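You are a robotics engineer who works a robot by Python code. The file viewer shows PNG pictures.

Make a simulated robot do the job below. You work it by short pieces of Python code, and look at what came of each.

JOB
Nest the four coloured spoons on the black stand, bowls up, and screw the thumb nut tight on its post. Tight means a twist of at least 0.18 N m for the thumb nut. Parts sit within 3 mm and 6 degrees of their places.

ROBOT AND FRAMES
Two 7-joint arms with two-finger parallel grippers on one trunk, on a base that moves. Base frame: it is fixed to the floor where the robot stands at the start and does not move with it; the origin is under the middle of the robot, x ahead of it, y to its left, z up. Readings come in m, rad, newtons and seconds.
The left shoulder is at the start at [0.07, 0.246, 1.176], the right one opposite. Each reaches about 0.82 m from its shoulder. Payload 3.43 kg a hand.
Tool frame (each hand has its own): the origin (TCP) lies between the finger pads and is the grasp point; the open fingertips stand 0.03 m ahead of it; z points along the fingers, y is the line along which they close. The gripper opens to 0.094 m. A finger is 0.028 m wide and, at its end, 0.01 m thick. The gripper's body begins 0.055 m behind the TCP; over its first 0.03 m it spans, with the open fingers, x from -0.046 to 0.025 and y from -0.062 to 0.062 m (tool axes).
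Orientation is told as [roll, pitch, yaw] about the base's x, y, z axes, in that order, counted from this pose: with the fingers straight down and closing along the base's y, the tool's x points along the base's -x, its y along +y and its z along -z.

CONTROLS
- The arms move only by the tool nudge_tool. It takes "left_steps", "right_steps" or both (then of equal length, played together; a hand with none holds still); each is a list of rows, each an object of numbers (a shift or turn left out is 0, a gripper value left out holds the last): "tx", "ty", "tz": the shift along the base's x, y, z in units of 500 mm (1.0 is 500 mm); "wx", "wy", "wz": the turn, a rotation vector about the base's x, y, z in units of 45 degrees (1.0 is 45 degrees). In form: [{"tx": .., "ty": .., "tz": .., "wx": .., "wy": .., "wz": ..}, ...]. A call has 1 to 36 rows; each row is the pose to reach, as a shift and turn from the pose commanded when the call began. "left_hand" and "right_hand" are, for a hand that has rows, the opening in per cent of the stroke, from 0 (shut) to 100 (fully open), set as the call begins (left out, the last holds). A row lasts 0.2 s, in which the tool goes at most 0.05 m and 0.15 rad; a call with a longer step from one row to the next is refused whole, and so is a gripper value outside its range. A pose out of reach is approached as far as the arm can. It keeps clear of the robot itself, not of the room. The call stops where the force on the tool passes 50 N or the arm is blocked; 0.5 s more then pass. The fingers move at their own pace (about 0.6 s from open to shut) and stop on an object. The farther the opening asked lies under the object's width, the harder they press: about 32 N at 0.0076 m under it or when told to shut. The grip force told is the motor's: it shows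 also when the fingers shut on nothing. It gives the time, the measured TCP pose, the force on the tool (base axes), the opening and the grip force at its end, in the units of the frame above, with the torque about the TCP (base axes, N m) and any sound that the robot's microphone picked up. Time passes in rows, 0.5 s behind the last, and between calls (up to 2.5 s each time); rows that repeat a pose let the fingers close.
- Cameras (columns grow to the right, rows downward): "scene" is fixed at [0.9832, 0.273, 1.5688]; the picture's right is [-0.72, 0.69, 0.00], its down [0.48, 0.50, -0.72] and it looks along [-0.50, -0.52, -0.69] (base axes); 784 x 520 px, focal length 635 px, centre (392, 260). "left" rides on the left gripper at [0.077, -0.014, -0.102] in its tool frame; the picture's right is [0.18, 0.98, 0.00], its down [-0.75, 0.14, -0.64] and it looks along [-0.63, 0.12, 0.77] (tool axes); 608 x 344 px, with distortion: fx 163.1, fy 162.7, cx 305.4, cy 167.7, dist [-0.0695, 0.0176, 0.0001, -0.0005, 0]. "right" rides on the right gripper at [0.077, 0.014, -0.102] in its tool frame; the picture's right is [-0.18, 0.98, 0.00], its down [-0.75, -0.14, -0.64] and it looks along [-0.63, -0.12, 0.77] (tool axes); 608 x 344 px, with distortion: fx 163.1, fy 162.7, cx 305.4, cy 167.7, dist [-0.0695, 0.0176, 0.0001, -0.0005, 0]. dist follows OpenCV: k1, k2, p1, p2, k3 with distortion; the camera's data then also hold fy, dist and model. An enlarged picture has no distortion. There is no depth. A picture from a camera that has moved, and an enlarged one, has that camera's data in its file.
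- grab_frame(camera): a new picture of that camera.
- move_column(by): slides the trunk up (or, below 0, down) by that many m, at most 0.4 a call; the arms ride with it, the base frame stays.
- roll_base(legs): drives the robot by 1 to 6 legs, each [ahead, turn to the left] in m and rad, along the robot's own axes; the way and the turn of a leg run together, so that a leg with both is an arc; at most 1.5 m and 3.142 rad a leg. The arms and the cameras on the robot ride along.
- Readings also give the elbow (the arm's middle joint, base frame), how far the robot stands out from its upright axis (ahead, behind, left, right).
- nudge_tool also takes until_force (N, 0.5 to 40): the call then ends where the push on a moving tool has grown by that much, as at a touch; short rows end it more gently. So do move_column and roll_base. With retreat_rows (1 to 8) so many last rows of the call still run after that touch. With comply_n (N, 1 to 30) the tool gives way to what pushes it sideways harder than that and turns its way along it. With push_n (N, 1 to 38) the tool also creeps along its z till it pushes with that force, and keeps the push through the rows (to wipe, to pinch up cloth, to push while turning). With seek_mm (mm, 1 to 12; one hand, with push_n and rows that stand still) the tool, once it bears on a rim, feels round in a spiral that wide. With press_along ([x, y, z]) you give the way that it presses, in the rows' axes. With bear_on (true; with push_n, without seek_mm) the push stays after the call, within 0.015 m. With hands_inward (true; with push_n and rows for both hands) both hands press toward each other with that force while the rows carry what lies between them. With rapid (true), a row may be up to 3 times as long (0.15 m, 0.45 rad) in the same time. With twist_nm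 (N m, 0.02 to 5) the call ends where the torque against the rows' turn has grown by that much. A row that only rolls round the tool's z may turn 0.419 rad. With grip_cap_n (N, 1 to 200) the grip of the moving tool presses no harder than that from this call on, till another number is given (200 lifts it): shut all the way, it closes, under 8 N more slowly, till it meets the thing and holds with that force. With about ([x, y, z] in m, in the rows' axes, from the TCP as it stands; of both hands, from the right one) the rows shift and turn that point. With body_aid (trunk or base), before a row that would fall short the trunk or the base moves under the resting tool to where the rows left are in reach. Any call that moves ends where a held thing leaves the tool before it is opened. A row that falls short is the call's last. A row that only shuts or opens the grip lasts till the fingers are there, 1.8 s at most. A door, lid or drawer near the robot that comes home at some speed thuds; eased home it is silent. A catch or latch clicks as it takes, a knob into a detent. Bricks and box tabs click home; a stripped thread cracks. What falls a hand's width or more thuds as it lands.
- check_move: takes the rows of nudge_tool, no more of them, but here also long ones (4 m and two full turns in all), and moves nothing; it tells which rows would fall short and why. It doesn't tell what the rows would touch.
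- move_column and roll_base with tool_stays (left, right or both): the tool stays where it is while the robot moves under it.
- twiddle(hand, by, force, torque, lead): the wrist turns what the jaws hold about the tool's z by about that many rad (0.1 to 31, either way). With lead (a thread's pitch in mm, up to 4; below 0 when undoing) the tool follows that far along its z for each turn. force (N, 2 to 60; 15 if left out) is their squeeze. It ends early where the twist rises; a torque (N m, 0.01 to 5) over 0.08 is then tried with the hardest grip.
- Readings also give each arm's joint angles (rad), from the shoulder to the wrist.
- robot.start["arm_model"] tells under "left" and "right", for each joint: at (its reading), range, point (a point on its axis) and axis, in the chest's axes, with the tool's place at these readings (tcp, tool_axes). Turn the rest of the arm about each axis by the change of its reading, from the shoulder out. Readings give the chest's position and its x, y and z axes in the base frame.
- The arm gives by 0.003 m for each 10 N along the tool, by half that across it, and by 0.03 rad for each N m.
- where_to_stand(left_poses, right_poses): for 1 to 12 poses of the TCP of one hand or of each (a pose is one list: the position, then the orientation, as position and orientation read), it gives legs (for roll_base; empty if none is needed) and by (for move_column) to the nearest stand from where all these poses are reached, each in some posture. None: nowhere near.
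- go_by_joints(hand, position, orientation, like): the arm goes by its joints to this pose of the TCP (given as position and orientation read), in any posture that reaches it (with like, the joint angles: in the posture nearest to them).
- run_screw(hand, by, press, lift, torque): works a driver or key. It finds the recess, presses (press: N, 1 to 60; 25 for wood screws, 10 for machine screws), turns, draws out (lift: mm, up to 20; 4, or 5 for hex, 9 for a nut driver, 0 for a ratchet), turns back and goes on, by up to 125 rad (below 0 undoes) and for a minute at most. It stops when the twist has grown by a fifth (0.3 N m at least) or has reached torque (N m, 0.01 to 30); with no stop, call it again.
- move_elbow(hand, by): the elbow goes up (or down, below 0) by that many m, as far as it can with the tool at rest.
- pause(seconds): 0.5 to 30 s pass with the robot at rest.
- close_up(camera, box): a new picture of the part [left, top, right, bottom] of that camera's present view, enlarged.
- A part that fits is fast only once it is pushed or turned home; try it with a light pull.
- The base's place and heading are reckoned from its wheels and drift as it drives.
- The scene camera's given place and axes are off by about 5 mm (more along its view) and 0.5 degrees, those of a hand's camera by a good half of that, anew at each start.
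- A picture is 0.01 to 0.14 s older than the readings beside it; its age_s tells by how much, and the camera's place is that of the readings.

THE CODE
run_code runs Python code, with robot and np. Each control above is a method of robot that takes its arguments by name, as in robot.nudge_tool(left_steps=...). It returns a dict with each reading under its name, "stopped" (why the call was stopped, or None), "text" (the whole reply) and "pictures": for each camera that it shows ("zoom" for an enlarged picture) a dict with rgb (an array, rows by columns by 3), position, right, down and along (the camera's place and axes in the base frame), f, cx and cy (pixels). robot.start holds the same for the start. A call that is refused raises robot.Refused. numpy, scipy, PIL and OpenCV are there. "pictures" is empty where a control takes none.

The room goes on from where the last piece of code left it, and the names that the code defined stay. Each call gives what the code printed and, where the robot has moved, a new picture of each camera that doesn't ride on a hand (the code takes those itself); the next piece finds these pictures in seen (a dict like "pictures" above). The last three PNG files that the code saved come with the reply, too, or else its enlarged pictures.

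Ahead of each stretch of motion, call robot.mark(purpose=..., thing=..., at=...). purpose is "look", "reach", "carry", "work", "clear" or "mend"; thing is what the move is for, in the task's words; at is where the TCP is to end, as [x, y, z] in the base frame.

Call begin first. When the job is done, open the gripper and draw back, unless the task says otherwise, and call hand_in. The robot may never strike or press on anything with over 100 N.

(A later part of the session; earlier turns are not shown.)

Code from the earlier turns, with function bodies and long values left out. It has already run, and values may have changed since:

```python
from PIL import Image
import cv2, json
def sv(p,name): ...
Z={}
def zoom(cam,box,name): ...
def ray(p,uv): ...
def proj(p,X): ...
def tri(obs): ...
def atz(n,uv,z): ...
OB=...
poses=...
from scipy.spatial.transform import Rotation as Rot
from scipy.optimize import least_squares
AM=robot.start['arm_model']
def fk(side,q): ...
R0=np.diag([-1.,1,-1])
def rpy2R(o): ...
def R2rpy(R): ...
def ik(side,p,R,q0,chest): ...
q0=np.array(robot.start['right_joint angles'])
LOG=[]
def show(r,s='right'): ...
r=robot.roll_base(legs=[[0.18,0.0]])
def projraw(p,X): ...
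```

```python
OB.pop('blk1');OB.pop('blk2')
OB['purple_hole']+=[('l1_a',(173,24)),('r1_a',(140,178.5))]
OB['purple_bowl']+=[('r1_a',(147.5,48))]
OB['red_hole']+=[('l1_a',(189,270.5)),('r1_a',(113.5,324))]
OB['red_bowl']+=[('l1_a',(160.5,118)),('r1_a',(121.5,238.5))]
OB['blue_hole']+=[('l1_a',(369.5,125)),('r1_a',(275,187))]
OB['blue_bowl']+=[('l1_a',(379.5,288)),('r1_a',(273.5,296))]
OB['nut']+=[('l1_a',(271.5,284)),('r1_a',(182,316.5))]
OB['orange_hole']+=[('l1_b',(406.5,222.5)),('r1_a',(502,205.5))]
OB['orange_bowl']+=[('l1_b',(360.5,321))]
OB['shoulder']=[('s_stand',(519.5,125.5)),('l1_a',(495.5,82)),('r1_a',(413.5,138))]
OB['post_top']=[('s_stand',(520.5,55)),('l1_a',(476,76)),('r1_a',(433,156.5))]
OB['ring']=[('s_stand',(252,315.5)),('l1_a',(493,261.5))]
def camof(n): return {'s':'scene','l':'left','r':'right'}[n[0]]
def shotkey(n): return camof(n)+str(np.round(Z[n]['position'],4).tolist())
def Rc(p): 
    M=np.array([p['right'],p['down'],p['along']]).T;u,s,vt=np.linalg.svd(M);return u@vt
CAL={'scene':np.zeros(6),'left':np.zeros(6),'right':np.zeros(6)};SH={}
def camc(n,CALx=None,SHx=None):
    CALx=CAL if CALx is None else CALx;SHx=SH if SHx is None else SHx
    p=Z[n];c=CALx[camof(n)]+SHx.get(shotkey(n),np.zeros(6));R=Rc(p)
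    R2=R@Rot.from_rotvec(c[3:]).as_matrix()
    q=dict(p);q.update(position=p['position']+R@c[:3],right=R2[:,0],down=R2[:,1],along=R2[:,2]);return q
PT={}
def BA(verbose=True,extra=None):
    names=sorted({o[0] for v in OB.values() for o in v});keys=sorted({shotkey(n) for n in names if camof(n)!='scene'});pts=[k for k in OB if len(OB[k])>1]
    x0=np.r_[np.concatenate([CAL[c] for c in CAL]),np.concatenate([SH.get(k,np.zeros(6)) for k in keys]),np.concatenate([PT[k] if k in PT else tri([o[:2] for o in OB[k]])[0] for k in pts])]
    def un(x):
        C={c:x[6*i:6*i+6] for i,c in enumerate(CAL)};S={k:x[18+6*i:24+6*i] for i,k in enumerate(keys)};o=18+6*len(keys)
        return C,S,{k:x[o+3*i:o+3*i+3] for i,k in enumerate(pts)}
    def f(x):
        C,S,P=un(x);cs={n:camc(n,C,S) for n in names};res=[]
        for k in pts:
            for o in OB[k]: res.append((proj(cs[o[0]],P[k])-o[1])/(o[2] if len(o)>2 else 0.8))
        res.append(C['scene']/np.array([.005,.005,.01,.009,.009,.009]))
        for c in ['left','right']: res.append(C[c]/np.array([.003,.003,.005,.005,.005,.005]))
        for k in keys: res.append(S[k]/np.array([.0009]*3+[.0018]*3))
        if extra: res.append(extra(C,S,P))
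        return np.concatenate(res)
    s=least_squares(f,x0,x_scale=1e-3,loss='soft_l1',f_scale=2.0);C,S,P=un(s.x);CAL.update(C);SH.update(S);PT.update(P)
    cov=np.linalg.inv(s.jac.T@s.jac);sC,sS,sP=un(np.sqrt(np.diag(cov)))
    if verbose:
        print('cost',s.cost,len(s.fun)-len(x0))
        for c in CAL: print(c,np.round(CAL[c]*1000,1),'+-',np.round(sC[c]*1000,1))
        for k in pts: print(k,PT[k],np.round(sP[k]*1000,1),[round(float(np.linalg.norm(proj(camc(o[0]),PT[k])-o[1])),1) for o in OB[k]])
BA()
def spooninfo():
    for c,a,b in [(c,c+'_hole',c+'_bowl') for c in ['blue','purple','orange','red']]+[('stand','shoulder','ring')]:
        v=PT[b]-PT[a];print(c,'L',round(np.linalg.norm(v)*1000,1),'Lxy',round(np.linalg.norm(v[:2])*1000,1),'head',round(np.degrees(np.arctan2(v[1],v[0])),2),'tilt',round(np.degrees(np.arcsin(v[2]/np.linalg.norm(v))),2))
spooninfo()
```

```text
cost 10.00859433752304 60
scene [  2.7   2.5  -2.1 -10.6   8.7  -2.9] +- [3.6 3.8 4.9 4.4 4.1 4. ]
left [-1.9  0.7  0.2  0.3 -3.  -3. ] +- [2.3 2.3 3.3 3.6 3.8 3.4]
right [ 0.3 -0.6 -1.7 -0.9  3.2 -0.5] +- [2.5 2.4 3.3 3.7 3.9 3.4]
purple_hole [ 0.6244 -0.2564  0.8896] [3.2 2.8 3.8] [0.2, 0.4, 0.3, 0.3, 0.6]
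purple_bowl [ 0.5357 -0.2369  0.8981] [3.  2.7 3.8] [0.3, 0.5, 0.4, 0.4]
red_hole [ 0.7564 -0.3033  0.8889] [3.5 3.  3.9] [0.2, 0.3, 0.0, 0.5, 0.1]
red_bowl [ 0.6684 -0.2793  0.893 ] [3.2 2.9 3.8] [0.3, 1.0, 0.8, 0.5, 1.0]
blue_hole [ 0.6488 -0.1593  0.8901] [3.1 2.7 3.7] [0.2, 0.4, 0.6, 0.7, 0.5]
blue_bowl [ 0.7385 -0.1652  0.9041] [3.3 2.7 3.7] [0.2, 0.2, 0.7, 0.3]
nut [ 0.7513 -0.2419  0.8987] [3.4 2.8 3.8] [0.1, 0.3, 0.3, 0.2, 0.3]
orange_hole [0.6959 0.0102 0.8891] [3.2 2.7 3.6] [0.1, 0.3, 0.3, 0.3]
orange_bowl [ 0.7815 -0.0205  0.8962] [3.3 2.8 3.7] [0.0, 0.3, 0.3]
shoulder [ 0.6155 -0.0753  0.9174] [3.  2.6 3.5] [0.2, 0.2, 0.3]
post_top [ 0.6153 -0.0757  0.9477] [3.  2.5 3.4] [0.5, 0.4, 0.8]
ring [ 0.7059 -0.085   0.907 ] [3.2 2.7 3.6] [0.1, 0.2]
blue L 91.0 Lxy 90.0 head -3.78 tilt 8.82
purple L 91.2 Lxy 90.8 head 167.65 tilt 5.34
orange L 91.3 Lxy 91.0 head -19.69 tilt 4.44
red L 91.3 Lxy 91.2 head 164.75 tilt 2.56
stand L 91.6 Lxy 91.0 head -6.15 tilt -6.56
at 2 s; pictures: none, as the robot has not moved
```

```python
CMD={'right':[np.array([0.522,-0.2477,1.1774]),rpy2R([0,0,0.001])],'left':[np.array([0.693,0.0428,1.1685]),rpy2R([0,0,0.001])]}
def mkpath(p0,Ra,ctrl,Rb,vmax=0.035,wmax=0.135,ramp=3,rspan=(0,1),nmin=2):
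    # Bezier curve with control points ctrl (the last is the goal); eased timing
    from math import comb
    P=np.array([p0]+[np.array(c,float) for c in ctrl]);n=len(P)-1;s=np.linspace(0,1,401)
    C=sum(comb(n,i)*(s**i*(1-s)**(n-i))[:,None]*P[i] for i in range(n+1))
    rv=Rot.from_matrix(Rb@Ra.T).as_rotvec();a=np.clip((s-rspan[0])/(rspan[1]-rspan[0]),0,1)
    if rspan!=(0,1): a=a*a*(3-2*a)
    cost=np.maximum(np.linalg.norm(np.diff(C,axis=0),axis=1)/vmax,np.diff(a)*np.linalg.norm(rv)/wmax)+1e-9;L=np.r_[0,np.cumsum(cost)]
    ramp=min(ramp,max(L[-1],0.5));N=max(nmin,int(np.ceil(L[-1]+ramp)));t=np.linspace(0,N,N*50+1);v=np.minimum(1,np.minimum(t,N-t)/ramp);S=np.r_[0,np.cumsum((v[1:]+v[:-1])/2)];S=S[::50]/S[-1]*L[-1]
    out=[]
    for l in S[1:]:
        out.append((np.array([np.interp(l,L,C[:,k]) for k in range(3)]),Rot.from_rotvec(rv*np.interp(l,L,a)).as_matrix()@Ra))
    return out
def torows(side,path):
    p0,Ra=CMD[side];rows=[]
    for p,R in path:
        t=(p-p0)/0.5;w=Rot.from_matrix(R@Ra.T).as_rotvec()/(np.pi/4)
        rows.append(dict(tx=float(t[0]),ty=float(t[1]),tz=float(t[2]),wx=float(w[0]),wy=float(w[1]),wz=float(w[2])))
    return rows
def play(path,hand=None,side='right',**kw):
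    a={side+'_steps':torows(side,path)}
    if hand is not None: a[side+'_hand']=float(hand)
    r=robot.nudge_tool(**a,**kw);show(r,side)
    if r['stopped']: CMD[side]=[np.array(r[side+'_position']),path[-1][1]];print(r['text'])
    else: CMD[side]=[path[-1][0].copy(),path[-1][1].copy()]
    print('   cmd',CMD[side][0],R2rpy(CMD[side][1]),'rows',len(path), [l for l in r['text'].split('\n') if 'sound' in l or 'hear' in l])
    return r
def spoonframe(c):
    u=PT[c+'_bowl']-PT[c+'_hole'];u/=np.linalg.norm(u);y=np.cross([0,0,1],u);y/=np.linalg.norm(y);n=np.cross(u,y);return u,y,n
def grasp(c,s=0.045,depth=0.0045):
    u,y,n=spoonframe(c);return PT[c+'_hole']+u*s+n*(0.03-depth),np.array([-u,y,-n]).T,n
pg,Rg,n=grasp('blue',depth=0.007);print(pg,R2rpy(Rg))
ph=pg+n*0.055
pr=mkpath(*CMD['right'],[ph+n*0.09,ph],Rg,vmax=0.033)
pl=mkpath(*CMD['left'],[[0.60,0.19,1.168],[0.56,0.20,1.085]],CMD['left'][1],vmax=0.036)
print(len(pr),len(pl));N=max(len(pr),len(pl));pr+= [pr[-1]]*(N-len(pr));pl+=[pl[-1]]*(N-len(pl))
ck=robot.check_move(left_steps=torows('left',pl),right_steps=torows('right',pr));print(ck['text'])
```

```text
[ 0.6896 -0.162   0.9198] [ 0.     -0.1539 -0.0659]
12 10
every row is in reach
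at 2 s; pictures: scene
```

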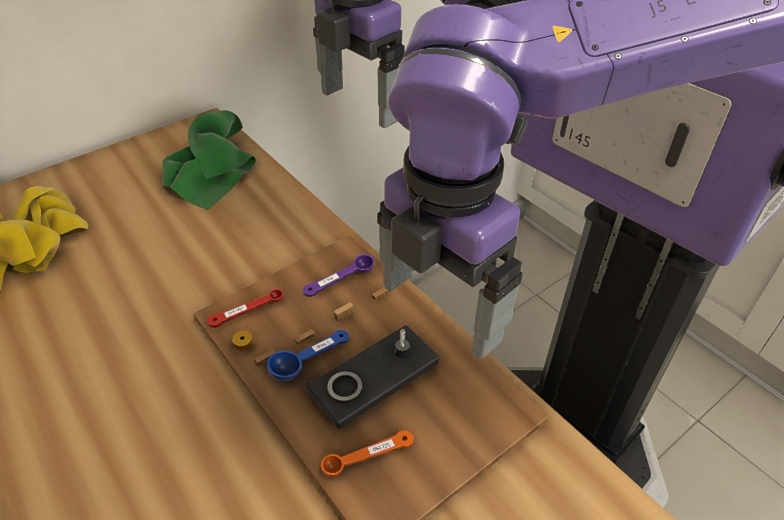

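```python
robot.mark(purpose='reach',thing='blue spoon (1 tbsp)',at=pg.tolist())
r=robot.nudge_tool(left_steps=torows('left',pl),right_steps=torows('right',pr),right_hand=30);show(r);show(r,'left');print(r['text'])
CMD['right']=[pr[-1][0],pr[-1][1]];CMD['left']=[pl[-1][0],pl[-1][1]];print(CMD['right'][0],R2rpy(CMD['right'][1]))
RAW={}
def grab(cam,name=None):
    p=robot.grab_frame(camera=cam)['pictures'][cam];RAW[cam]=p
    if name: Z[name]=p;sv(p,name+'.png')
    return p
grab('left','left2');grab('right','right2');
```

```text
t 5.2 stop None pos [0.6834, -0.1616, 0.9728] ori [0.004, -0.15, -0.065] F [0.1, -0.6, 0.5] T [-0.02, -0.02, -0.01] w 0.028 gf 0.1
t 5.2 stop None pos [0.56, 0.1992, 1.0862] ori [0.0, 0.0, 0.002] F [0.0, 0.3, 0.1] T [0.04, 0.02, 0.0] w 0.0941 gf 0.0
clock: 5.2
left_position: [0.56, 0.1992, 1.0862]
left_orientation: [0.0, 0.0, 0.002]
left_contact_force: [0.0, 0.3, 0.1]
left_torque: [0.04, 0.02, 0.0]
left_width: 0.0941
left_gripper_force: 0.0
left_joint angles: [2.782, 0.803, 0.609, 2.236, -0.497, -1.471, 1.353]
left_elbow: [0.3498, 0.4423, 1.3715]
right_position: [0.6834, -0.1616, 0.9728]
right_orientation: [0.004, -0.15, -0.065]
right_contact_force: [0.1, -0.6, 0.5]
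right_torque: [-0.02, -0.02, -0.01]
right_width: 0.028
right_gripper_force: 0.1
right_joint angles: [2.133, 0.661, 0.873, 1.895, -1.026, -1.265, 1.487]
right_elbow: [0.466, -0.408, 1.2876]
left joints allow a turn about the tool's z of: [5.411, -1.92]
right joints allow a turn about the tool's z of: [2.793, -4.712]
trunk travel left (down, up): [-0.756, 0.084]
robot x, y, heading: [0.1816, -0.0034, 0.003]
stands out: [0.541, 0.272, 0.52, 0.484]
chest position: [0.1808, -0.0002, 1.1768]
chest axes: [[1.0, 0.0008, -0.0002], [-0.0008, 1.0, -0.0001], [0.0002, 0.0001, 1.0]]
[ 0.6812 -0.1615  0.9741] [ 0.     -0.1539 -0.0659]
at 5 s; pictures: scene, left2.png, right2.png
```

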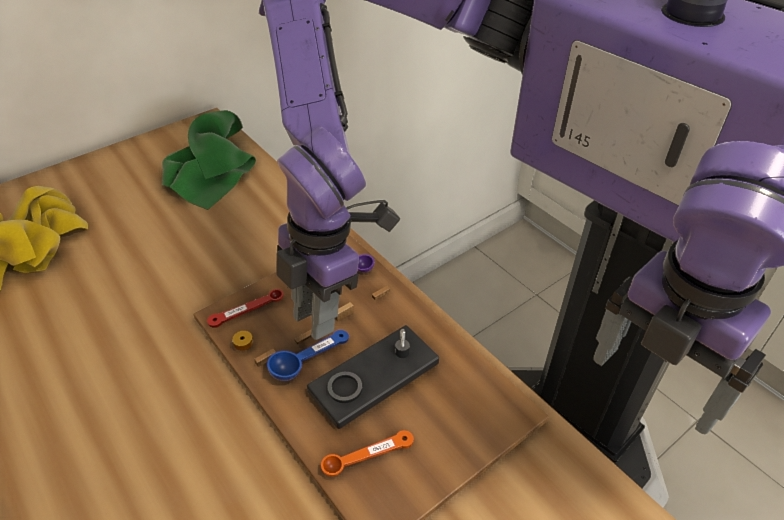

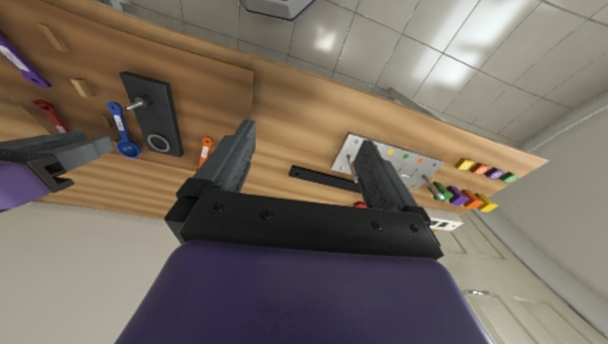

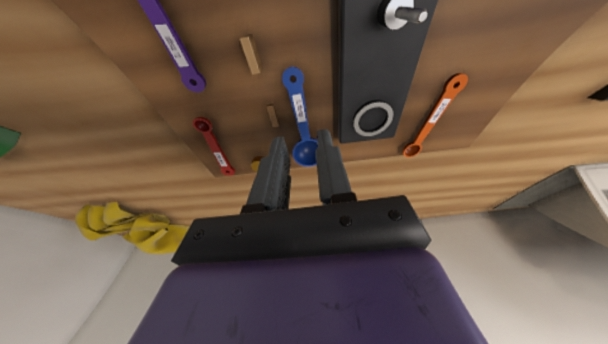

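```python
from scipy.ndimage import map_coordinates, gaussian_filter
def zoomat(cam,X,rad,name,save=False,maxz=6.5):
    Z[cam[0]+'_raw']=RAW[cam];p=camc(cam[0]+'_raw');X=np.atleast_2d(X)
    D=np.array([[1,0,0],[-1,0,0],[0,1,0],[0,-1,0],[0,0,1],[0,0,-1],[.7,.7,0],[.7,-.7,0],[-.7,.7,0],[-.7,-.7,0]])*rad
    uv=projraw(p,(X[:,None]+D).reshape(-1,3));H,W=p['rgb'].shape[:2];lo=uv.min(0);hi=uv.max(0);c=(lo+hi)/2;h=np.maximum((hi-lo)/2,[10,H/maxz/2 if cam=='scene' else H/maxz/2.4])
    b=[max(0,c[0]-h[0]),max(0,c[1]-h[1]),min(W,c[0]+h[0]+1),min(H,c[1]+h[1]+1)]
    if b[2]-b[0]<8 or b[3]-b[1]<8: return None
    Z[name]=robot.close_up(camera=cam,box=[int(v) for v in b])['pictures']['zoom']
    if save: sv(Z[name],name+'.png')
    return Z[name]
def basis(n):
    n=np.array(n,float)/np.linalg.norm(n);a=np.cross([0,1,0],n);a/=np.linalg.norm(a);return a,np.cross(n,a),n
def samp(img,uv):
    return np.stack([map_coordinates(img[...,k],[uv[...,1]-0.5,uv[...,0]-0.5],order=1,mode='nearest') for k in range(3)],-1)
TH=[]
def fitcirc(name,X,n,radii,search=0.002,cam=None,label=''):
    # concentric circles in the plane through X; returns the centre's pixel, the centre on the plane and the radii
    p=cam or camc(name);img=gaussian_filter(np.sqrt(p['rgb'].astype(float)),(0.7,0.7,0));a,b,n=basis(n);X=np.array(X,float)
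    px=((X-p['position'])@p['along'])/p['f'];th=np.linspace(0,2*np.pi,90,endpoint=False);E=np.cos(th)[:,None]*a+np.sin(th)[:,None]*b
    st=max(0.00025,px*.6);g=np.arange(-search,search+1e-9,st);G=np.array([(i,j) for i in g for j in g]);C=X+G[:,:1]*a+G[:,1:]*b;sc=0;e=max(px*1.2,0.0003)
    for r_ in radii:
        dd=np.linalg.norm(samp(img,proj(p,C[:,None]+E*(r_+e)))-samp(img,proj(p,C[:,None]+E*(r_-e))),axis=-1);sc=sc+np.sqrt(np.minimum(dd,4)).mean(1)
    c=C[np.argmax(sc)];rr=np.array(radii,float)
    for it,w in enumerate([max(0.0007,2*px),max(0.0004,1.5*px)]):
        t=np.linspace(-w,w,29);pts=[];idx=[]
        for k,r_ in enumerate(rr):
            Q=c+E[:,None]*(r_+t)[None,:,None];dd=np.linalg.norm(samp(img,proj(p,Q+E[:,None]*px*.6))-samp(img,proj(p,Q-E[:,None]*px*.6)),axis=-1);j=dd.argmax(1);ok=(j>0)&(j<28)&(dd.max(1)>0.35)
            pts.append(Q[np.arange(90),j][ok]);idx+=[k]*ok.sum()
        pts=np.concatenate(pts);idx=np.array(idx,int);xy=np.c_[(pts-c)@a,(pts-c)@b]
        s=least_squares(lambda x:np.r_[(np.hypot(xy[:,0]-x[0],xy[:,1]-x[1])-x[2:][idx])/px,(x[2:]-radii)/0.0004],np.r_[0,0,rr],loss='cauchy',f_scale=0.4,x_scale=1e-3)
        c=c+s.x[0]*a+s.x[1]*b;rr=s.x[2:]
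    inl=(np.abs(s.fun[:len(idx)])<0.6).sum()/(90*len(rr));uv=proj(p,c)
    h=max(np.abs(proj(p,c+E*rr.max())-uv).max()*1.25,22);k=95/h;M=np.array([[k,0,95-k*(uv[0]-.5)],[0,k,95-k*(uv[1]-.5)]]);T=cv2.warpAffine(p['rgb'].astype(np.uint8),M,(190,190),flags=cv2.INTER_CUBIC)
    for r_ in rr:
        for q in (proj(p,c+E[::3]*r_)-uv)*k+95: cv2.circle(T,(int(round(q[0])),int(round(q[1]))),1,(0,255,0),-1)
    cv2.putText(T,(label or name)+' %.2f'%inl,(2,12),0,0.4,(255,255,255),1);TH.append(T)
    return uv,c,rr,inl
def sheet(fn='sheet.png',cols=6):
    T=TH[:];TH.clear()
    while len(T)%cols: T.append(np.zeros_like(T[0]))
    Image.fromarray(np.vstack([np.hstack(T[i:i+cols]) for i in range(0,len(T),cols)])).save(fn)
def rad_from(n,k,px): p=camc(n);return px*((PT[k]-p['position'])@p['along'])/p['f']*1000
for n,k,px in [('s_blue','blue_bowl',95.5),('s_blue','blue_bowl',85.5),('s_blue','blue_hole',14),('s_blue','blue_hole',43),('s_purple','purple_bowl',67.5),('s_purple','purple_bowl',57.5),('s_orange','orange_bowl',73),('s_orange','orange_bowl',60),('s_red','red_bowl',47.5),('s_red','red_bowl',37),('s_red','nut',16.5),('s_red','nut',65),('s_stand','ring',80),('s_stand','ring',61),('s_stand','shoulder',33),('s_stand','post_top',11)]: print(k,round(rad_from(n,k,px),2))
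RAD={'blue_bowl':[0.0218,0.0195],'purple_bowl':[0.0157,0.0133],'orange_bowl':[0.013,0.0106],'red_bowl':[0.0104,0.0082],'nut':[0.0033],'ring':[0.021,0.016],'shoulder':[0.009]}
for c in ['blue','purple','orange','red']: RAD[c+'_hole']=[0.0034,0.0103]
def normal(k): return spoonframe(k.split('_')[0])[2] if k.split('_')[0] in ['blue','purple','orange','red'] else np.array([0,0,1.])
for k in RAD:
    n=OB[k][0][0];uv,c,rr,inl=fitcirc(n,PT[k],normal(k),RAD[k],0.001,label=k);print(k,uv,OB[k][0][1],rr*1000,round(inl,2))
sheet()
```

```text
blue_bowl 21.86
blue_bowl 19.57
blue_hole 3.41
blue_hole 10.47
purple_bowl 15.62
purple_bowl 13.31
orange_bowl 12.78
orange_bowl 10.51
red_bowl 10.51
red_bowl 8.19
nut 3.39
nut 13.37
ring 21.33
ring 16.27
shoulder 9.17
post_top 2.98
blue_bowl [350.8635 328.7343] (349.5, 330) [22.1335 19.5519] 0.3
purple_bowl [515.5452 110.9188] (516, 112) [15.9677 13.5154] 0.56
orange_bowl [180.6043 367.1219] (180.5, 367) [12.9501 10.5596] 0.9
red_bowl [528.0588 126.1992] (529, 126) [10.689   8.3662] 0.82
nut [309.281 409.904] (309, 410) [3.3073] 0.98
ring [251.8899 314.6519] (252, 315.5) [21.3202 16.2394] 0.99
shoulder [519.6233 125.4859] (519.5, 125.5) [9.184] 0.88
blue_hole [666.8517 170.8688] (667, 170.5) [ 3.4344 10.8101] 0.63
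purple_hole [166.1621 287.1688] (166, 286) [ 3.4425 10.7726] 0.79
orange_hole [649.4509 196.8229] (649.5, 196.5) [ 3.4437 10.6885] 0.86
red_hole [131.5597 289.6331] (131.5, 289) [ 3.417  10.5959] 0.83
at 5 s; pictures: sheet.png
```

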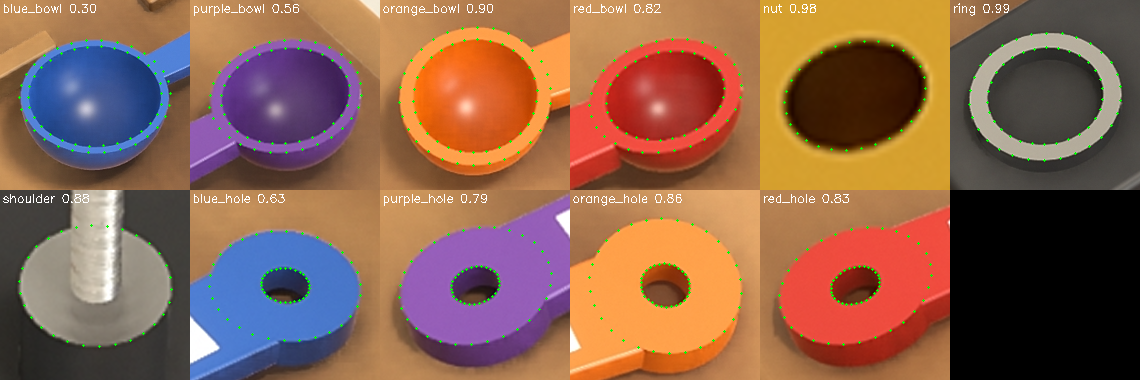

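```python
for c in ['blue','purple','orange','red']: RAD[c+'_hole']=[0.00343,0.0106]
RAD.update({'blue_bowl':[0.0219,0.0195],'purple_bowl':[0.0158,0.0134],'orange_bowl':[0.01295,0.01056],'red_bowl':[0.0107,0.00835],'ring':[0.0213,0.01625],'shoulder':[0.00918]})
def edgepts(name,c,n,radii,w,cam=None):
    p=cam or camc(name);img=gaussian_filter(np.sqrt(p['rgb'].astype(float)),(0.7,0.7,0));a,b,n=basis(n);px=((c-p['position'])@p['along'])/p['f']
    th=np.linspace(0,2*np.pi,120,endpoint=False);E=np.cos(th)[:,None]*a+np.sin(th)[:,None]*b;t=np.linspace(-w,w,41);out=[];idx=[]
    for k,r_ in enumerate(radii):
        Q=c+E[:,None]*(r_+t)[None,:,None];dd=np.linalg.norm(samp(img,proj(p,Q+E[:,None]*px*.6))-samp(img,proj(p,Q-E[:,None]*px*.6)),axis=-1);j=dd.argmax(1);ok=(j>0)&(j<40)&(dd.max(1)>0.35)
        out.append(proj(p,Q[np.arange(120),j][ok]));idx+=[k]*ok.sum()
    return np.concatenate(out),np.array(idx),px
def fitplane(name,c,n,radii,cam=None,ws=(0.001,0.0006,0.0004)):
    p=cam or camc(name);radii=np.array(radii)
    for w in ws:
        uv,idx,px=edgepts(name,c,n,radii,w,p);D=p['along']+np.outer((uv[:,0]-p['cx'])/p['f'],p['right'])+np.outer((uv[:,1]-p['cy'])/p['f'],p['down']);a,b,n=basis(n)
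        def un(x): m=n+a*x[2]+b*x[3];return c+(a*x[0]+b*x[1])*1e-3,m/np.linalg.norm(m),radii+x[4:]*1e-3
        def f(x):
            cc,m,rr=un(x);Q=p['position']+D*(((cc-p['position'])@m)/(D@m))[:,None];return (np.linalg.norm(Q-cc,axis=1)-rr[idx])/px
        s=least_squares(f,np.zeros(4+len(radii)),loss='cauchy',f_scale=0.4);c,n,radii=un(s.x)
    return c,n,radii,(np.abs(s.fun)<0.6).sum()/120/len(radii)
for col in ['blue','purple','orange','red']:
    for k in [col+'_bowl',col+'_hole']:
        c,n,rr,inl=fitplane(OB[k][0][0],PT[k],normal(k),RAD[k]);u,y,n0=spoonframe(col);print(k,proj(camc(OB[k][0][0]),c),'pitchdev',np.degrees(n@u).round(1),'roll(n.y)',np.degrees(n@y).round(1),rr*1000,round(inl,2))
print(fitplane('s_stand',PT['ring'],normal('ring'),RAD['ring']))
zoomat('right',[PT['blue_hole'],PT['blue_bowl']],0.025,'r2_blue',True);zoomat('left',[PT['blue_hole'],PT['blue_bowl'],PT['post_top'],PT['ring'],ph-[0,0,0.03]],0.025,'l2_blue',True);zoomat('scene',ph-[0,0,0.025],0.04,'s2_fing',True);
```

```text
blue_bowl [350.4573 328.903 ] pitchdev -0.6 roll(n.y) 2.3 [21.7408 19.3331] 0.92
blue_hole [666.9881 170.8592] pitchdev -0.9 roll(n.y) 2.2 [ 3.4072 10.6538] 0.81
purple_bowl [515.5284 110.9478] pitchdev -0.8 roll(n.y) -1.2 [15.7529 13.3678] 0.9
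purple_hole [166.1101 287.1503] pitchdev -0.9 roll(n.y) -1.3 [ 3.4112 10.6557] 0.85
orange_bowl [180.5777 367.1369] pitchdev 0.2 roll(n.y) 0.1 [12.9219 10.5509] 0.9
orange_hole [649.432  196.7891] pitchdev 0.4 roll(n.y) -0.3 [ 3.4421 10.7011] 0.86
red_bowl [528.0076 126.264 ] pitchdev -0.7 roll(n.y) -0.1 [10.6722  8.3473] 0.88
red_hole [131.606  289.5719] pitchdev -0.8 roll(n.y) 0.3 [ 3.4282 10.6454] 0.86
(array([ 0.7058, -0.0852,  0.907 ]), array([ 0.0002, -0.0023,  1.    ]), array([0.0213, 0.0163]), np.float64(0.9958333333333333))
Traceback (most recent call last):
  File "code14", line 24, in <module>
    zoomat('right',[PT['blue_hole'],PT['blue_bowl']],0.025,'r2_blue',True);zoomat('left',[PT['blue_hole'],PT['blue_bowl'],PT['post_top'],PT['ring'],ph-[0,0,0.03]],0.025,'l2_blue',True);zoomat('scene',ph-[0,0,0.025],0.04,'s2_fing',True);
                                                                                                                                                                                         ~~~~~~^^^^^^^^^^^^^^^^^^^^^^^^^^^^^^^^^^^^^^^^^^^^
  File "code13", line 4, in zoomat
    Z[cam[0]+'_raw']=RAW[cam];p=camc(cam[0]+'_raw');X=np.atleast_2d(X)
                     ~~~^^^^^
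KeyError: 'scene'
at 5 s; pictures: r2_blue.png, l2_blue.png
```

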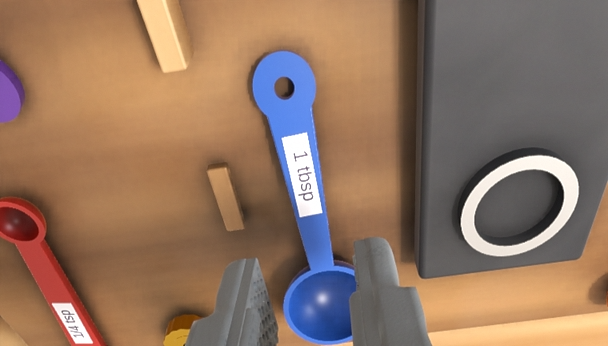

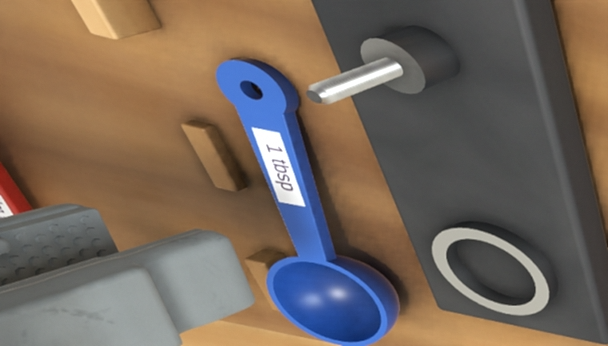

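```python
grab('scene')
ROLL={'blue':2.2,'purple':-1.2,'orange':0,'red':0}
def normal(k):
    c=k.split('_')[0]
    if c in ROLL:
        u,y,n=spoonframe(c);m=n+y*np.radians(ROLL[c]);return m/np.linalg.norm(m)
    return np.array([0,0,1.])
for c in ROLL: RAD[c+'_hole']=[0.00342,0.01066]
RAD['blue_bowl']=[0.02174,0.01933]
for k in RAD:
    new=[]
    for o in OB[k]:
        uv,c,rr,inl=fitcirc(o[0],PT[k],normal(k),RAD[k],0.0008,label=k)
        new.append((o[0],uv,0.3) if inl>0.6 and np.linalg.norm(uv-o[1])<2.2 else o)
    OB[k]=new
TH.clear()
def observe(cam,tag,keys,search=0.003,add=True):
    for k in keys:
        nm=cam[0]+tag+'_'+k
        if zoomat(cam,PT[k],max(RAD[k])+0.006,nm) is None: continue
        uv,c,rr,inl=fitcirc(nm,PT[k],normal(k),RAD[k],search);print(nm,np.round((c-PT[k])*1000,2),np.round(rr*1000,2),round(inl,2))
        if add and inl>0.5: OB[k].append((nm,uv,0.4))
observe('right','2',['blue_hole','blue_bowl','purple_hole','red_hole','red_bowl','orange_hole','orange_bowl','ring','shoulder'])
observe('left','2',['blue_hole','blue_bowl','purple_hole','orange_hole','ring','shoulder'])
sheet();BA();spooninfo()
zoomat('scene',ph-[0,0,0.02],0.04,'s2_fing',True);zoom('right',[255,120,350,175],'r2_fing');
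```

```text
r2_blue_hole [-0.76 -1.88 -0.02] [ 3.5  10.84] 0.79
r2_blue_bowl [ 1.27 -1.41  0.26] [22.25 19.85] 0.57
r2_purple_hole [-0.97 -3.36  0.09] [ 3.5 10.8] 0.86
r2_red_hole [ 1.42 -4.32 -0.11] [ 3.44 10.79] 0.78
r2_red_bowl [-0.4  -2.37 -0.01] [10.63  8.74] 0.18
r2_orange_hole [-0.29  0.64 -0.04] [ 3.47 10.8 ] 0.86
r2_orange_bowl [0.44 0.3  0.02] [13.1  10.66] 0.87
r2_ring [ 0.56 -0.17  0.  ] [21.66 16.55] 0.97
r2_shoulder [-1.22 -0.3   0.  ] [9.29] 0.54
l2_blue_hole [1.75 0.24 0.26] [ 3.39 10.69] 0.83
l2_blue_bowl [ 2.03 -0.23  0.32] [21.77 19.38] 0.81
l2_purple_hole [ 2.04  0.01 -0.2 ] [ 3.39 10.66] 0.82
l2_orange_hole [ 1.83 -0.28  0.14] [ 3.37 10.66] 0.86
l2_ring [ 2.51 -0.76  0.  ] [21.34 16.22] 0.96
l2_shoulder [ 2.06 -0.12  0.  ] [9.13] 0.87
cost 21.662389895840114 88
scene [ 4.9  2.7  3.8 -8.1  6.9  1.3] +- [2.9 2.9 2.8 2.8 2.8 2.5]
left [-2.7  0.1 -0.3  0.3 -6.  -2.7] +- [2.3 2.1 3.  2.7 2.7 2.8]
right [ 1.2 -0.7 -1.8 -2.1  1.7  1.7] +- [2.2 2.2 3.  2.6 2.4 2.8]
purple_hole [ 0.6231 -0.256   0.8928] [2.8 2.4 2.9] [0.1, 0.2, 0.3, 0.1, 0.1, 0.1, 0.0]
purple_bowl [ 0.5352 -0.2365  0.9016] [2.8 2.4 2.9] [0.1, 1.5, 1.3, 0.4]
red_hole [ 0.7539 -0.3028  0.8925] [2.9 2.5 2.9] [0.0, 0.1, 0.1, 0.0, 0.1, 0.1]
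red_bowl [ 0.6669 -0.2787  0.897 ] [2.8 2.5 2.9] [0.1, 1.9, 2.0, 0.1, 0.2]
blue_hole [ 0.6475 -0.1597  0.8933] [2.8 2.4 2.9] [0.1, 0.0, 0.2, 0.0, 0.2, 0.1, 0.1]
blue_bowl [ 0.7364 -0.1652  0.9082] [2.8 2.4 2.8] [0.0, 0.1, 0.0, 0.1, 0.2, 0.2]
nut [ 0.7488 -0.2418  0.9022] [2.8 2.4 2.9] [0.0, 0.1, 0.1, 0.0, 0.1]
orange_hole [0.6947 0.0086 0.8922] [2.8 2.4 2.8] [0.0, 0.1, 0.1, 0.1, 0.2, 0.3]
orange_bowl [ 0.7794 -0.022   0.8992] [2.8 2.4 2.8] [0.1, 0.0, 0.1, 0.2]
shoulder [ 0.6147 -0.076   0.9203] [2.7 2.4 2.8] [0.2, 0.1, 0.1, 0.1, 0.1]
post_top [ 0.6143 -0.0764  0.9501] [2.7 2.3 2.8] [0.6, 0.7, 1.0]
ring [ 0.7044 -0.0858  0.9106] [2.8 2.4 2.8] [0.1, 0.1, 0.2, 0.4]
blue L 90.3 Lxy 89.1 head -3.58 tilt 9.46
purple L 90.5 Lxy 90.0 head 167.52 tilt 5.59
orange L 90.3 Lxy 90.0 head -19.87 tilt 4.42
red L 90.3 Lxy 90.2 head 164.49 tilt 2.81
stand L 90.8 Lxy 90.3 head -6.27 tilt -6.12
r2_fing 6.20 times; it has an f, cx and cy of its own (346, 608, 3) 1010.5 322.1 299.5
at 5 s; pictures: sheet.png, s2_fing.png, r2_fing.png
```

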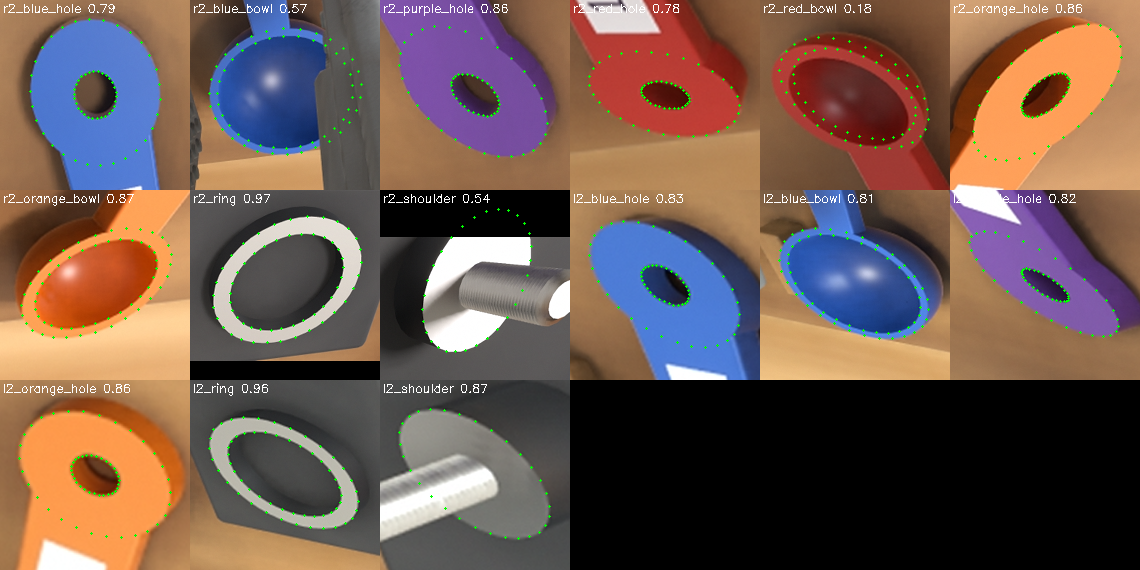

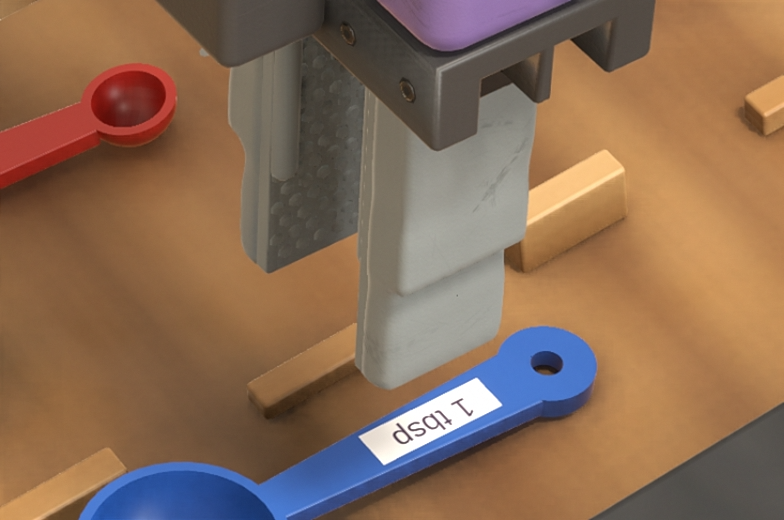

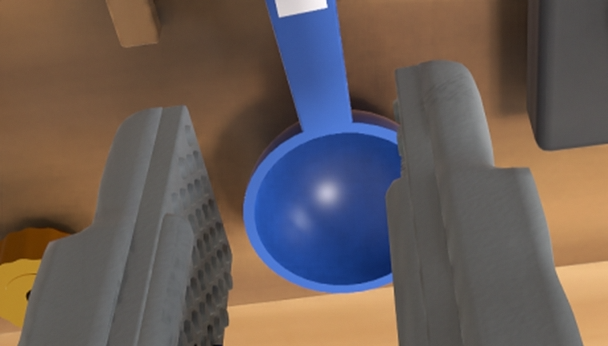

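```python
def ortho(M): u,s,vt=np.linalg.svd(M);return u@vt
NOM={'right':(np.array([0.0773,0.0143,-0.1022]),ortho(np.array([[-0.1830,0.9831,0],[-0.7536,-0.1403,-0.6422],[-0.6313,-0.1175,0.7666]]).T)),
     'left':(np.array([0.0773,-0.0137,-0.1024]),ortho(np.array([[0.1840,0.9829,0],[-0.7536,0.1410,-0.6422],[-0.6313,0.1182,0.7666]]).T))}
SHOT={}
def regshot(name,r):
    s=camof(name);SHOT[shotkey(name)]=dict(side=s,p=np.array(r[s+'_position']),R=rpy2R(r[s+'_orientation']),cp=np.array(Z[name]['position']),cR=Rc(Z[name]),cmd=[CMD[s][0].copy(),CMD[s][1].copy()],tag=name)
for s in ['left','right']:
    regshot(s+'0',robot.start);regshot(s+'1',LOG[0]);regshot(s+'2',LOG[1])
for k,v in SHOT.items():
    t,Rn=NOM[v['side']];print(v['tag'],v['R'].T@(v['cp']-v['p']),Rot.from_matrix(Rn.T@v['R'].T@v['cR']).as_rotvec())
SH={};CAL['left']*=0;CAL['right']*=0;FING=np.array([0.0125,0.0,0.03])
def toolpose(key,S=None):
    d=(SH if S is None else S).get(key,np.zeros(6));v=SHOT[key];return v['p']+d[:3],Rot.from_rotvec(d[3:]).as_matrix()@v['R']
def handeye(s,C=None):
    c=(CAL if C is None else C)[s];t,Rn=NOM[s];return t+Rn@c[:3],Rn@Rot.from_rotvec(c[3:]).as_matrix()
def camc(n,CALx=None,SHx=None,tool=False):
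    C=CAL if CALx is None else CALx;p=Z[n];s=camof(n)
    if s=='scene':
        R=Rc(p);pos=p['position']+R@C[s][:3];R2=R@Rot.from_rotvec(C[s][3:]).as_matrix()
    else:
        tp,tR=(np.zeros(3),np.eye(3)) if tool else toolpose(shotkey(n),SHx);t,Rn=handeye(s,C);pos=tp+tR@t;R2=tR@Rn
    q=dict(p);q.update(position=pos,right=R2[:,0],down=R2[:,1],along=R2[:,2]);return q
k0,k2=shotkey('right0'),shotkey('right2')
FO=[('s_rhand',k0,.0939,-1,-1,(147,309)),('s_rhand',k0,.0939,1,-1,(226,273)),('s_rhand',k0,.0939,-1,1,(462,459)),
('r_fing',k0,.0939,1,-1,(177,95)),('r_fing',k0,.0939,-1,-1,(198,141)),('r_fing',k0,.0939,1,1,(396,57)),
('s2_fing',k2,.028,-1,-1,(268,273)),('s2_fing',k2,.028,-1,1,(357,371)),('r2_fing',k2,.028,1,-1,(186,106)),('r2_fing',k2,.028,1,1,(395,69)),('r2_fing',k2,.028,-1,-1,(231,250)),
('l2_blue',k2,.028,1,-1,(98,209)),('l2_blue',k2,.028,1,1,(197,230))]
RO=[]  # (picture, point, radius/depth as seen, radius name)
def BA(verbose=True):
    names=sorted({o[0] for v in OB.values() for o in v}|{o[0] for o in FO});keys=sorted({shotkey(n) for n in names if camof(n)!='scene'}|{o[1] for o in FO});pts=[k for k in OB if len(OB[k])>1]
    x0=np.r_[np.concatenate([CAL[c] for c in CAL]),np.concatenate([SH.get(k,np.zeros(6)) for k in keys]),np.concatenate([PT[k] for k in pts]),FING]
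    def un(x):
        C={c:x[6*i:6*i+6] for i,c in enumerate(CAL)};S={k:x[18+6*i:24+6*i] for i,k in enumerate(keys)};o=18+6*len(keys)
        return C,S,{k:x[o+3*i:o+3*i+3] for i,k in enumerate(pts)},x[-3:]
    def f(x):
        C,S,P,F=un(x);cs={n:camc(n,C,S) for n in names};res=[]
        for k in pts:
            for o in OB[k]: res.append((proj(cs[o[0]],P[k])-o[1])/(o[2] if len(o)>2 else 1.5))
        for n,key,w,sx,sy,uv in FO:
            tp,tR=toolpose(key,S);X=tp+tR@[sx*F[0],sy*(w/2+F[1]),F[2]];c=cs[n];res.append((proj(c,X)-uv)/max(1.2,0.0003*c['f']/((X-c['position'])@c['along'])))
        res.append((F-[0.0125,0,0.03])/[0.002,0.0005,0.0003])
        res.append(C['scene']/np.array([.005,.005,.01,.009,.009,.009]))
        for c in ['left','right']: res.append(C[c]/np.array([.003,.003,.005,.005,.005,.005]))
        for k in keys:
            v=SHOT[k];sg=np.array([.001]*3+[.0018]*3)*(2 if v['tag'][-1]=='0' and len(v['tag'])<7 else 1);res.append(S[k]/sg);tp,tR=toolpose(k,S);t,Rn=NOM[v['side']]
            res.append(np.r_[tp+tR@t-v['cp'],Rot.from_matrix(tR@Rn@v['cR'].T).as_rotvec()]/sg)
        return np.concatenate(res)
    s=least_squares(f,x0,x_scale=1e-3,loss='soft_l1',f_scale=2.0,max_nfev=12);C,S,P,F=un(s.x);CAL.update(C);SH.update(S);PT.update(P);FING[:]=F
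    cov=np.linalg.inv(s.jac.T@s.jac);sC,sS,sP,sF=un(np.sqrt(np.diag(cov)))
    print('cost',s.cost,len(s.fun)-len(x0),'fing',F)
    if verbose:
        for c in CAL: print(c,np.round(CAL[c]*1000,1),'+-',np.round(sC[c]*1000,1))
        for k in pts: print(k,PT[k],np.round(sP[k]*1000,1),[round(float(np.linalg.norm(proj(camc(o[0]),PT[k])-o[1])),1) for o in OB[k]])
        print([np.round(proj(camc(n),toolpose(key)[0]+toolpose(key)[1]@[sx*F[0],sy*(w/2+F[1]),F[2]])-uv,1).tolist() for n,key,w,sx,sy,uv in FO])
        for k in keys:
            v=SHOT[k];tp,tR=toolpose(k)
            if v['tag'] not in ('left0','left1','right0','right1'): print(v['tag'],'true-cmd',np.round((tp-v['cmd'][0])*1000,1),np.round(Rot.from_matrix(tR@v['cmd'][1].T).as_rotvec()*1000,1))
import time;t0=time.time();BA();spooninfo();print(time.time()-t0)
```

```text
left0 [ 0.0784 -0.0123 -0.1034] [0.0013 0.001  0.0003]
left1 [ 0.0772 -0.0118 -0.1044] [ 0.0016 -0.0006  0.0013]
left2 [ 0.0768 -0.0116 -0.1021] [0.0016 0.0005 0.0009]
right0 [ 0.0782  0.0156 -0.1019] [-0.0004  0.0006  0.0033]
right1 [ 0.0793  0.0147 -0.1018] [0.0012 0.0011 0.0008]
right2 [ 0.0781  0.0153 -0.1022] [-0.0004 -0.0009 -0.0008]
cost 320.3547765585802 150 fing [0.0126 0.0008 0.0286]
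scene [ 4.9  2.8  4.1 -8.3  6.8  1.3] +- [2.2 2.3 2.3 2.7 2.7 2.2]
left [-1.9  0.4 -1.8  0.1 -1.3 -0.3] +- [1.2 1.3 1.4 2.5 2.4 2.5]
right [ 2.3 -1.3 -0.9  0.1  0.9  0.1] +- [0.4 0.9 1.  2.4 2.2 2.5]
purple_hole [ 0.6232 -0.256   0.8925] [0.8 0.7 1.5] [0.3, 0.2, 1.0, 0.6, 0.7, 1.7, 2.7]
purple_bowl [ 0.5355 -0.2364  0.9015] [0.8 0.7 1.5] [0.3, 3.0, 1.7, 1.1]
red_hole [ 0.754  -0.3026  0.8922] [0.9 0.8 1.5] [0.3, 0.3, 1.0, 0.6, 0.8, 0.7]
red_bowl [ 0.6671 -0.2784  0.8968] [0.8 0.7 1.5] [0.2, 2.5, 2.7, 0.7, 0.7]
blue_hole [ 0.6476 -0.1597  0.893 ] [0.8 0.7 1.4] [0.2, 0.1, 1.1, 0.3, 0.3, 0.1, 0.3]
blue_bowl [ 0.7365 -0.1653  0.9077] [0.8 0.7 1.4] [0.2, 1.1, 0.1, 0.7, 1.8, 0.4]
nut [ 0.7489 -0.2418  0.9018] [0.9 0.8 1.5] [0.0, 0.1, 0.9, 0.3, 0.8]
orange_hole [0.6948 0.0086 0.8921] [0.9 0.9 1.4] [0.2, 0.3, 0.3, 1.8, 3.5, 0.5]
orange_bowl [ 0.7795 -0.0219  0.8991] [1.  0.9 1.5] [0.2, 0.3, 0.1, 2.5]
shoulder [ 0.6146 -0.076   0.9203] [0.8 0.7 1.4] [0.9, 0.8, 0.9, 1.4, 0.8]
post_top [ 0.6143 -0.0764  0.9501] [0.9 0.8 1.5] [1.4, 2.2, 0.4]
ring [ 0.7045 -0.0857  0.9105] [0.8 0.7 1.4] [0.4, 0.5, 1.9, 0.6]
[[1.3, 10.0], [-4.1, 11.7], [0.0, 5.3], [1.5, -5.1], [0.8, -7.7], [-1.7, -3.8], [9.9, 8.7], [8.5, 0.2], [2.6, -13.7], [-2.1, -11.4], [-0.4, -18.3], [10.0, -2.8], [10.5, -4.5]]
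left2 true-cmd [-0.5 -1.   1.4] [-0.2  0.1  0.8]
right2 true-cmd [ 1.8  0.2 -0.9] [4.3 3.6 1.5]
blue L 90.3 Lxy 89.1 head -3.6 tilt 9.38
purple L 90.4 Lxy 89.9 head 167.4 tilt 5.74
orange L 90.3 Lxy 90.0 head -19.83 tilt 4.45
red L 90.3 Lxy 90.2 head 164.43 tilt 2.95
stand L 91.0 Lxy 90.4 head -6.2 tilt -6.13
1.1314847469329834
at 5 s; pictures: none, as the robot has not moved
```

```python
NOM['right']=(np.array([0.0775,0.0142,-0.1024]),NOM['right'][1]);NOM['left']=(np.array([0.0775,-0.0138,-0.1024]),NOM['left'][1])
OB['purple_bowl']=[o for o in OB['purple_bowl'] if len(o)>2];OB['red_bowl']=[o for o in OB['red_bowl'] if len(o)>2]
def BA(verbose=True,fz=0.003):
    names=sorted({o[0] for v in OB.values() for o in v}|{o[0] for o in FO});keys=sorted({shotkey(n) for n in names if camof(n)!='scene'}|{o[1] for o in FO});pts=[k for k in OB if len(OB[k])>1]
    x0=np.r_[np.concatenate([CAL[c] for c in CAL]),np.concatenate([SH.get(k,np.zeros(6)) for k in keys]),np.concatenate([PT[k] for k in pts]),FING]
    kn={n:(shotkey(n) if camof(n)!='scene' else 'scene') for n in names};rep={v:k for k,v in kn.items()};order=list(rep)
    def un(x):
        C={c:x[6*i:6*i+6] for i,c in enumerate(CAL)};S={k:x[18+6*i:24+6*i] for i,k in enumerate(keys)};o=18+6*len(keys)
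        return C,S,{k:x[o+3*i:o+3*i+3] for i,k in enumerate(pts)},x[-3:]
    ob=[(order.index(kn[o[0]]),i,Z[o[0]]['f'],o[1][0]-Z[o[0]]['cx'],o[1][1]-Z[o[0]]['cy'],o[2] if len(o)>2 else 1.5) for i,k in enumerate(pts) for o in OB[k]]
    ob+=[(order.index(kn[o[0]]),len(pts)+i,Z[o[0]]['f'],o[5][0]-Z[o[0]]['cx'],o[5][1]-Z[o[0]]['cy'],2.0) for i,o in enumerate(FO)];ob=np.array(ob);ci=ob[:,0].astype(int);pi=ob[:,1].astype(int)
    def f(x):
        C,S,P,F=un(x0+x*1e-3);cs=[camc(rep[k],C,S) for k in order];TP={k:toolpose(k,S) for k in keys}
        X=np.array([P[k] for k in pts]+[TP[key][0]+TP[key][1]@[sx*F[0],sy*(w/2+F[1]),F[2]] for n,key,w,sx,sy,uv in FO])
        v=np.einsum('nij,nj->ni',np.array([[c['right'],c['down'],c['along']] for c in cs])[ci],X[pi]-np.array([c['position'] for c in cs])[ci])
        res=[((v[:,:2]/v[:,2:]*ob[:,2:3]-ob[:,3:5])/ob[:,5:6]).ravel()]
        res.append((F-[0.0125,0,0.03])/[0.002,0.001,fz])
        res.append(C['scene']/np.array([.005,.005,.01,.009,.009,.009]))
        for c in ['left','right']: res.append(C[c]/np.array([.003,.003,.005,.005,.005,.005]))
        for k in keys:
            v=SHOT[k];sg=np.array([.001]*3+[.0018]*3)*(2 if v['tag'] in('left0','right0') else 1);res.append(S[k]/sg);tp,tR=TP[k];t,Rn=NOM[v['side']]
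            res.append(np.r_[tp+tR@t-v['cp'],Rot.from_matrix(tR@Rn@v['cR'].T).as_rotvec()]/sg)
        return np.concatenate(res)
    s=least_squares(f,np.zeros(len(x0)),method='lm',max_nfev=12*len(x0));C,S,P,F=un(x0+s.x*1e-3);CAL.update(C);SH.update(S);PT.update(P);FING[:]=F
    cov=np.linalg.inv(s.jac.T@s.jac);sC,sS,sP,sF=un(np.sqrt(np.diag(cov)))
    print('cost',round(s.cost,1),len(s.fun)-len(x0),'fing',F,sF)
    if verbose:
        for c in CAL: print(c,np.round(CAL[c]*1000,1),'+-',np.round(sC[c],1))
        for k in pts: print(k,PT[k],np.round(sP[k],1),[round(float(np.linalg.norm(proj(camc(o[0]),PT[k])-o[1])),1) for o in OB[k]])
        print([np.round(proj(camc(n),toolpose(key)[0]+toolpose(key)[1]@[sx*F[0],sy*(w/2+F[1]),F[2]])-uv,1).tolist() for n,key,w,sx,sy,uv in FO])
    for k in SHOT:
        v=SHOT[k];tp,tR=toolpose(k)
        if k in keys and v['tag'] not in ('left0','left1','right0','right1'): print(v['tag'],'true-cmd',np.round((tp-v['cmd'][0])*1000,1),np.round(Rot.from_matrix(tR@v['cmd'][1].T).as_rotvec()*1000,1),'true-read',np.round(SH[k]*1000,1))
t0=time.time();BA();spooninfo();print(time.time()-t0)
```

```text
cost 23.6 142 fing [0.0133 0.001  0.0269] [0.1528 0.1382 1.9545]
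scene [ 5.5  2.8  6.2 -9.8  7.1 -0.8] +- [1.9 2.1 2.1 2.2 2.3 2. ]
left [-2.  -1.4  0.1  0.9 -3.2 -1.6] +- [1.1 1.4 1.7 2.3 2.1 2.3]
right [ 1.8 -3.1 -0.5 -1.1  3.7  3.1] +- [0.3 1.3 1.5 2.2 2.  2.2]
purple_hole [ 0.6227 -0.2548  0.8907] [0.7 0.6 2.1] [0.1, 0.1, 0.1, 0.0, 0.1, 0.1, 0.0]
purple_bowl [ 0.5351 -0.2353  0.9   ] [0.7 0.6 2.1] [0.0, 0.1]
red_hole [ 0.7534 -0.3014  0.8903] [0.8 0.7 2.1] [0.0, 0.0, 0.1, 0.1, 0.1, 0.0]
red_bowl [ 0.6666 -0.2773  0.8951] [0.7 0.7 2.1] [0.0, 0.1, 0.1]
blue_hole [ 0.6469 -0.1587  0.8915] [0.7 0.6 2.1] [0.1, 0.0, 0.1, 0.0, 0.0, 0.1, 0.1]
blue_bowl [ 0.7357 -0.1641  0.9063] [0.8 0.7 2.1] [0.1, 0.1, 0.1, 0.1, 0.2, 0.2]
nut [ 0.7483 -0.2406  0.9001] [0.8 0.7 2.1] [0.0, 0.1, 0.0, 0.0, 0.0]
orange_hole [0.6939 0.0094 0.8908] [0.8 0.8 2.1] [0.0, 0.1, 0.1, 0.2, 0.2, 0.4]
orange_bowl [ 0.7785 -0.021   0.8977] [0.9 0.8 2.1] [0.1, 0.0, 0.1, 0.2]
shoulder [ 0.6141 -0.0752  0.9186] [0.7 0.7 2. ] [0.2, 0.1, 0.1, 0.1, 0.1]
post_top [ 0.6137 -0.0756  0.9485] [0.8 0.8 2.1] [0.7, 0.9, 1.0]
ring [ 0.7037 -0.0849  0.9089] [0.8 0.7 2. ] [0.1, 0.1, 0.2, 0.4]
[[0.1, 1.2], [-0.7, 1.1], [1.1, -2.1], [-0.5, -0.7], [0.3, -0.9], [0.0, -0.1], [0.3, 2.5], [0.1, -3.9], [-0.7, -0.8], [0.0, 0.4], [-0.5, 2.2], [0.4, 0.2], [3.1, -1.1]]
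left2 true-cmd [0.1 0.2 1.3] [0.2 0.7 0.3] true-read [ 0.1  1.   0.1  0.2  0.7 -0.7]
right2 true-cmd [ 2.3  0.8 -1.6] [3.2 3.6 1. ] true-read [ 0.1  1.  -0.3 -1.   0.  -0.5]
blue L 90.2 Lxy 89.0 head -3.53 tilt 9.45
purple L 90.2 Lxy 89.7 head 167.41 tilt 5.87
orange L 90.2 Lxy 89.9 head -19.81 tilt 4.37
red L 90.2 Lxy 90.1 head 164.45 tilt 3.01
stand L 90.7 Lxy 90.2 head -6.18 tilt -6.14
0.28774142265319824
at 5 s; pictures: none, as the robot has not moved
```

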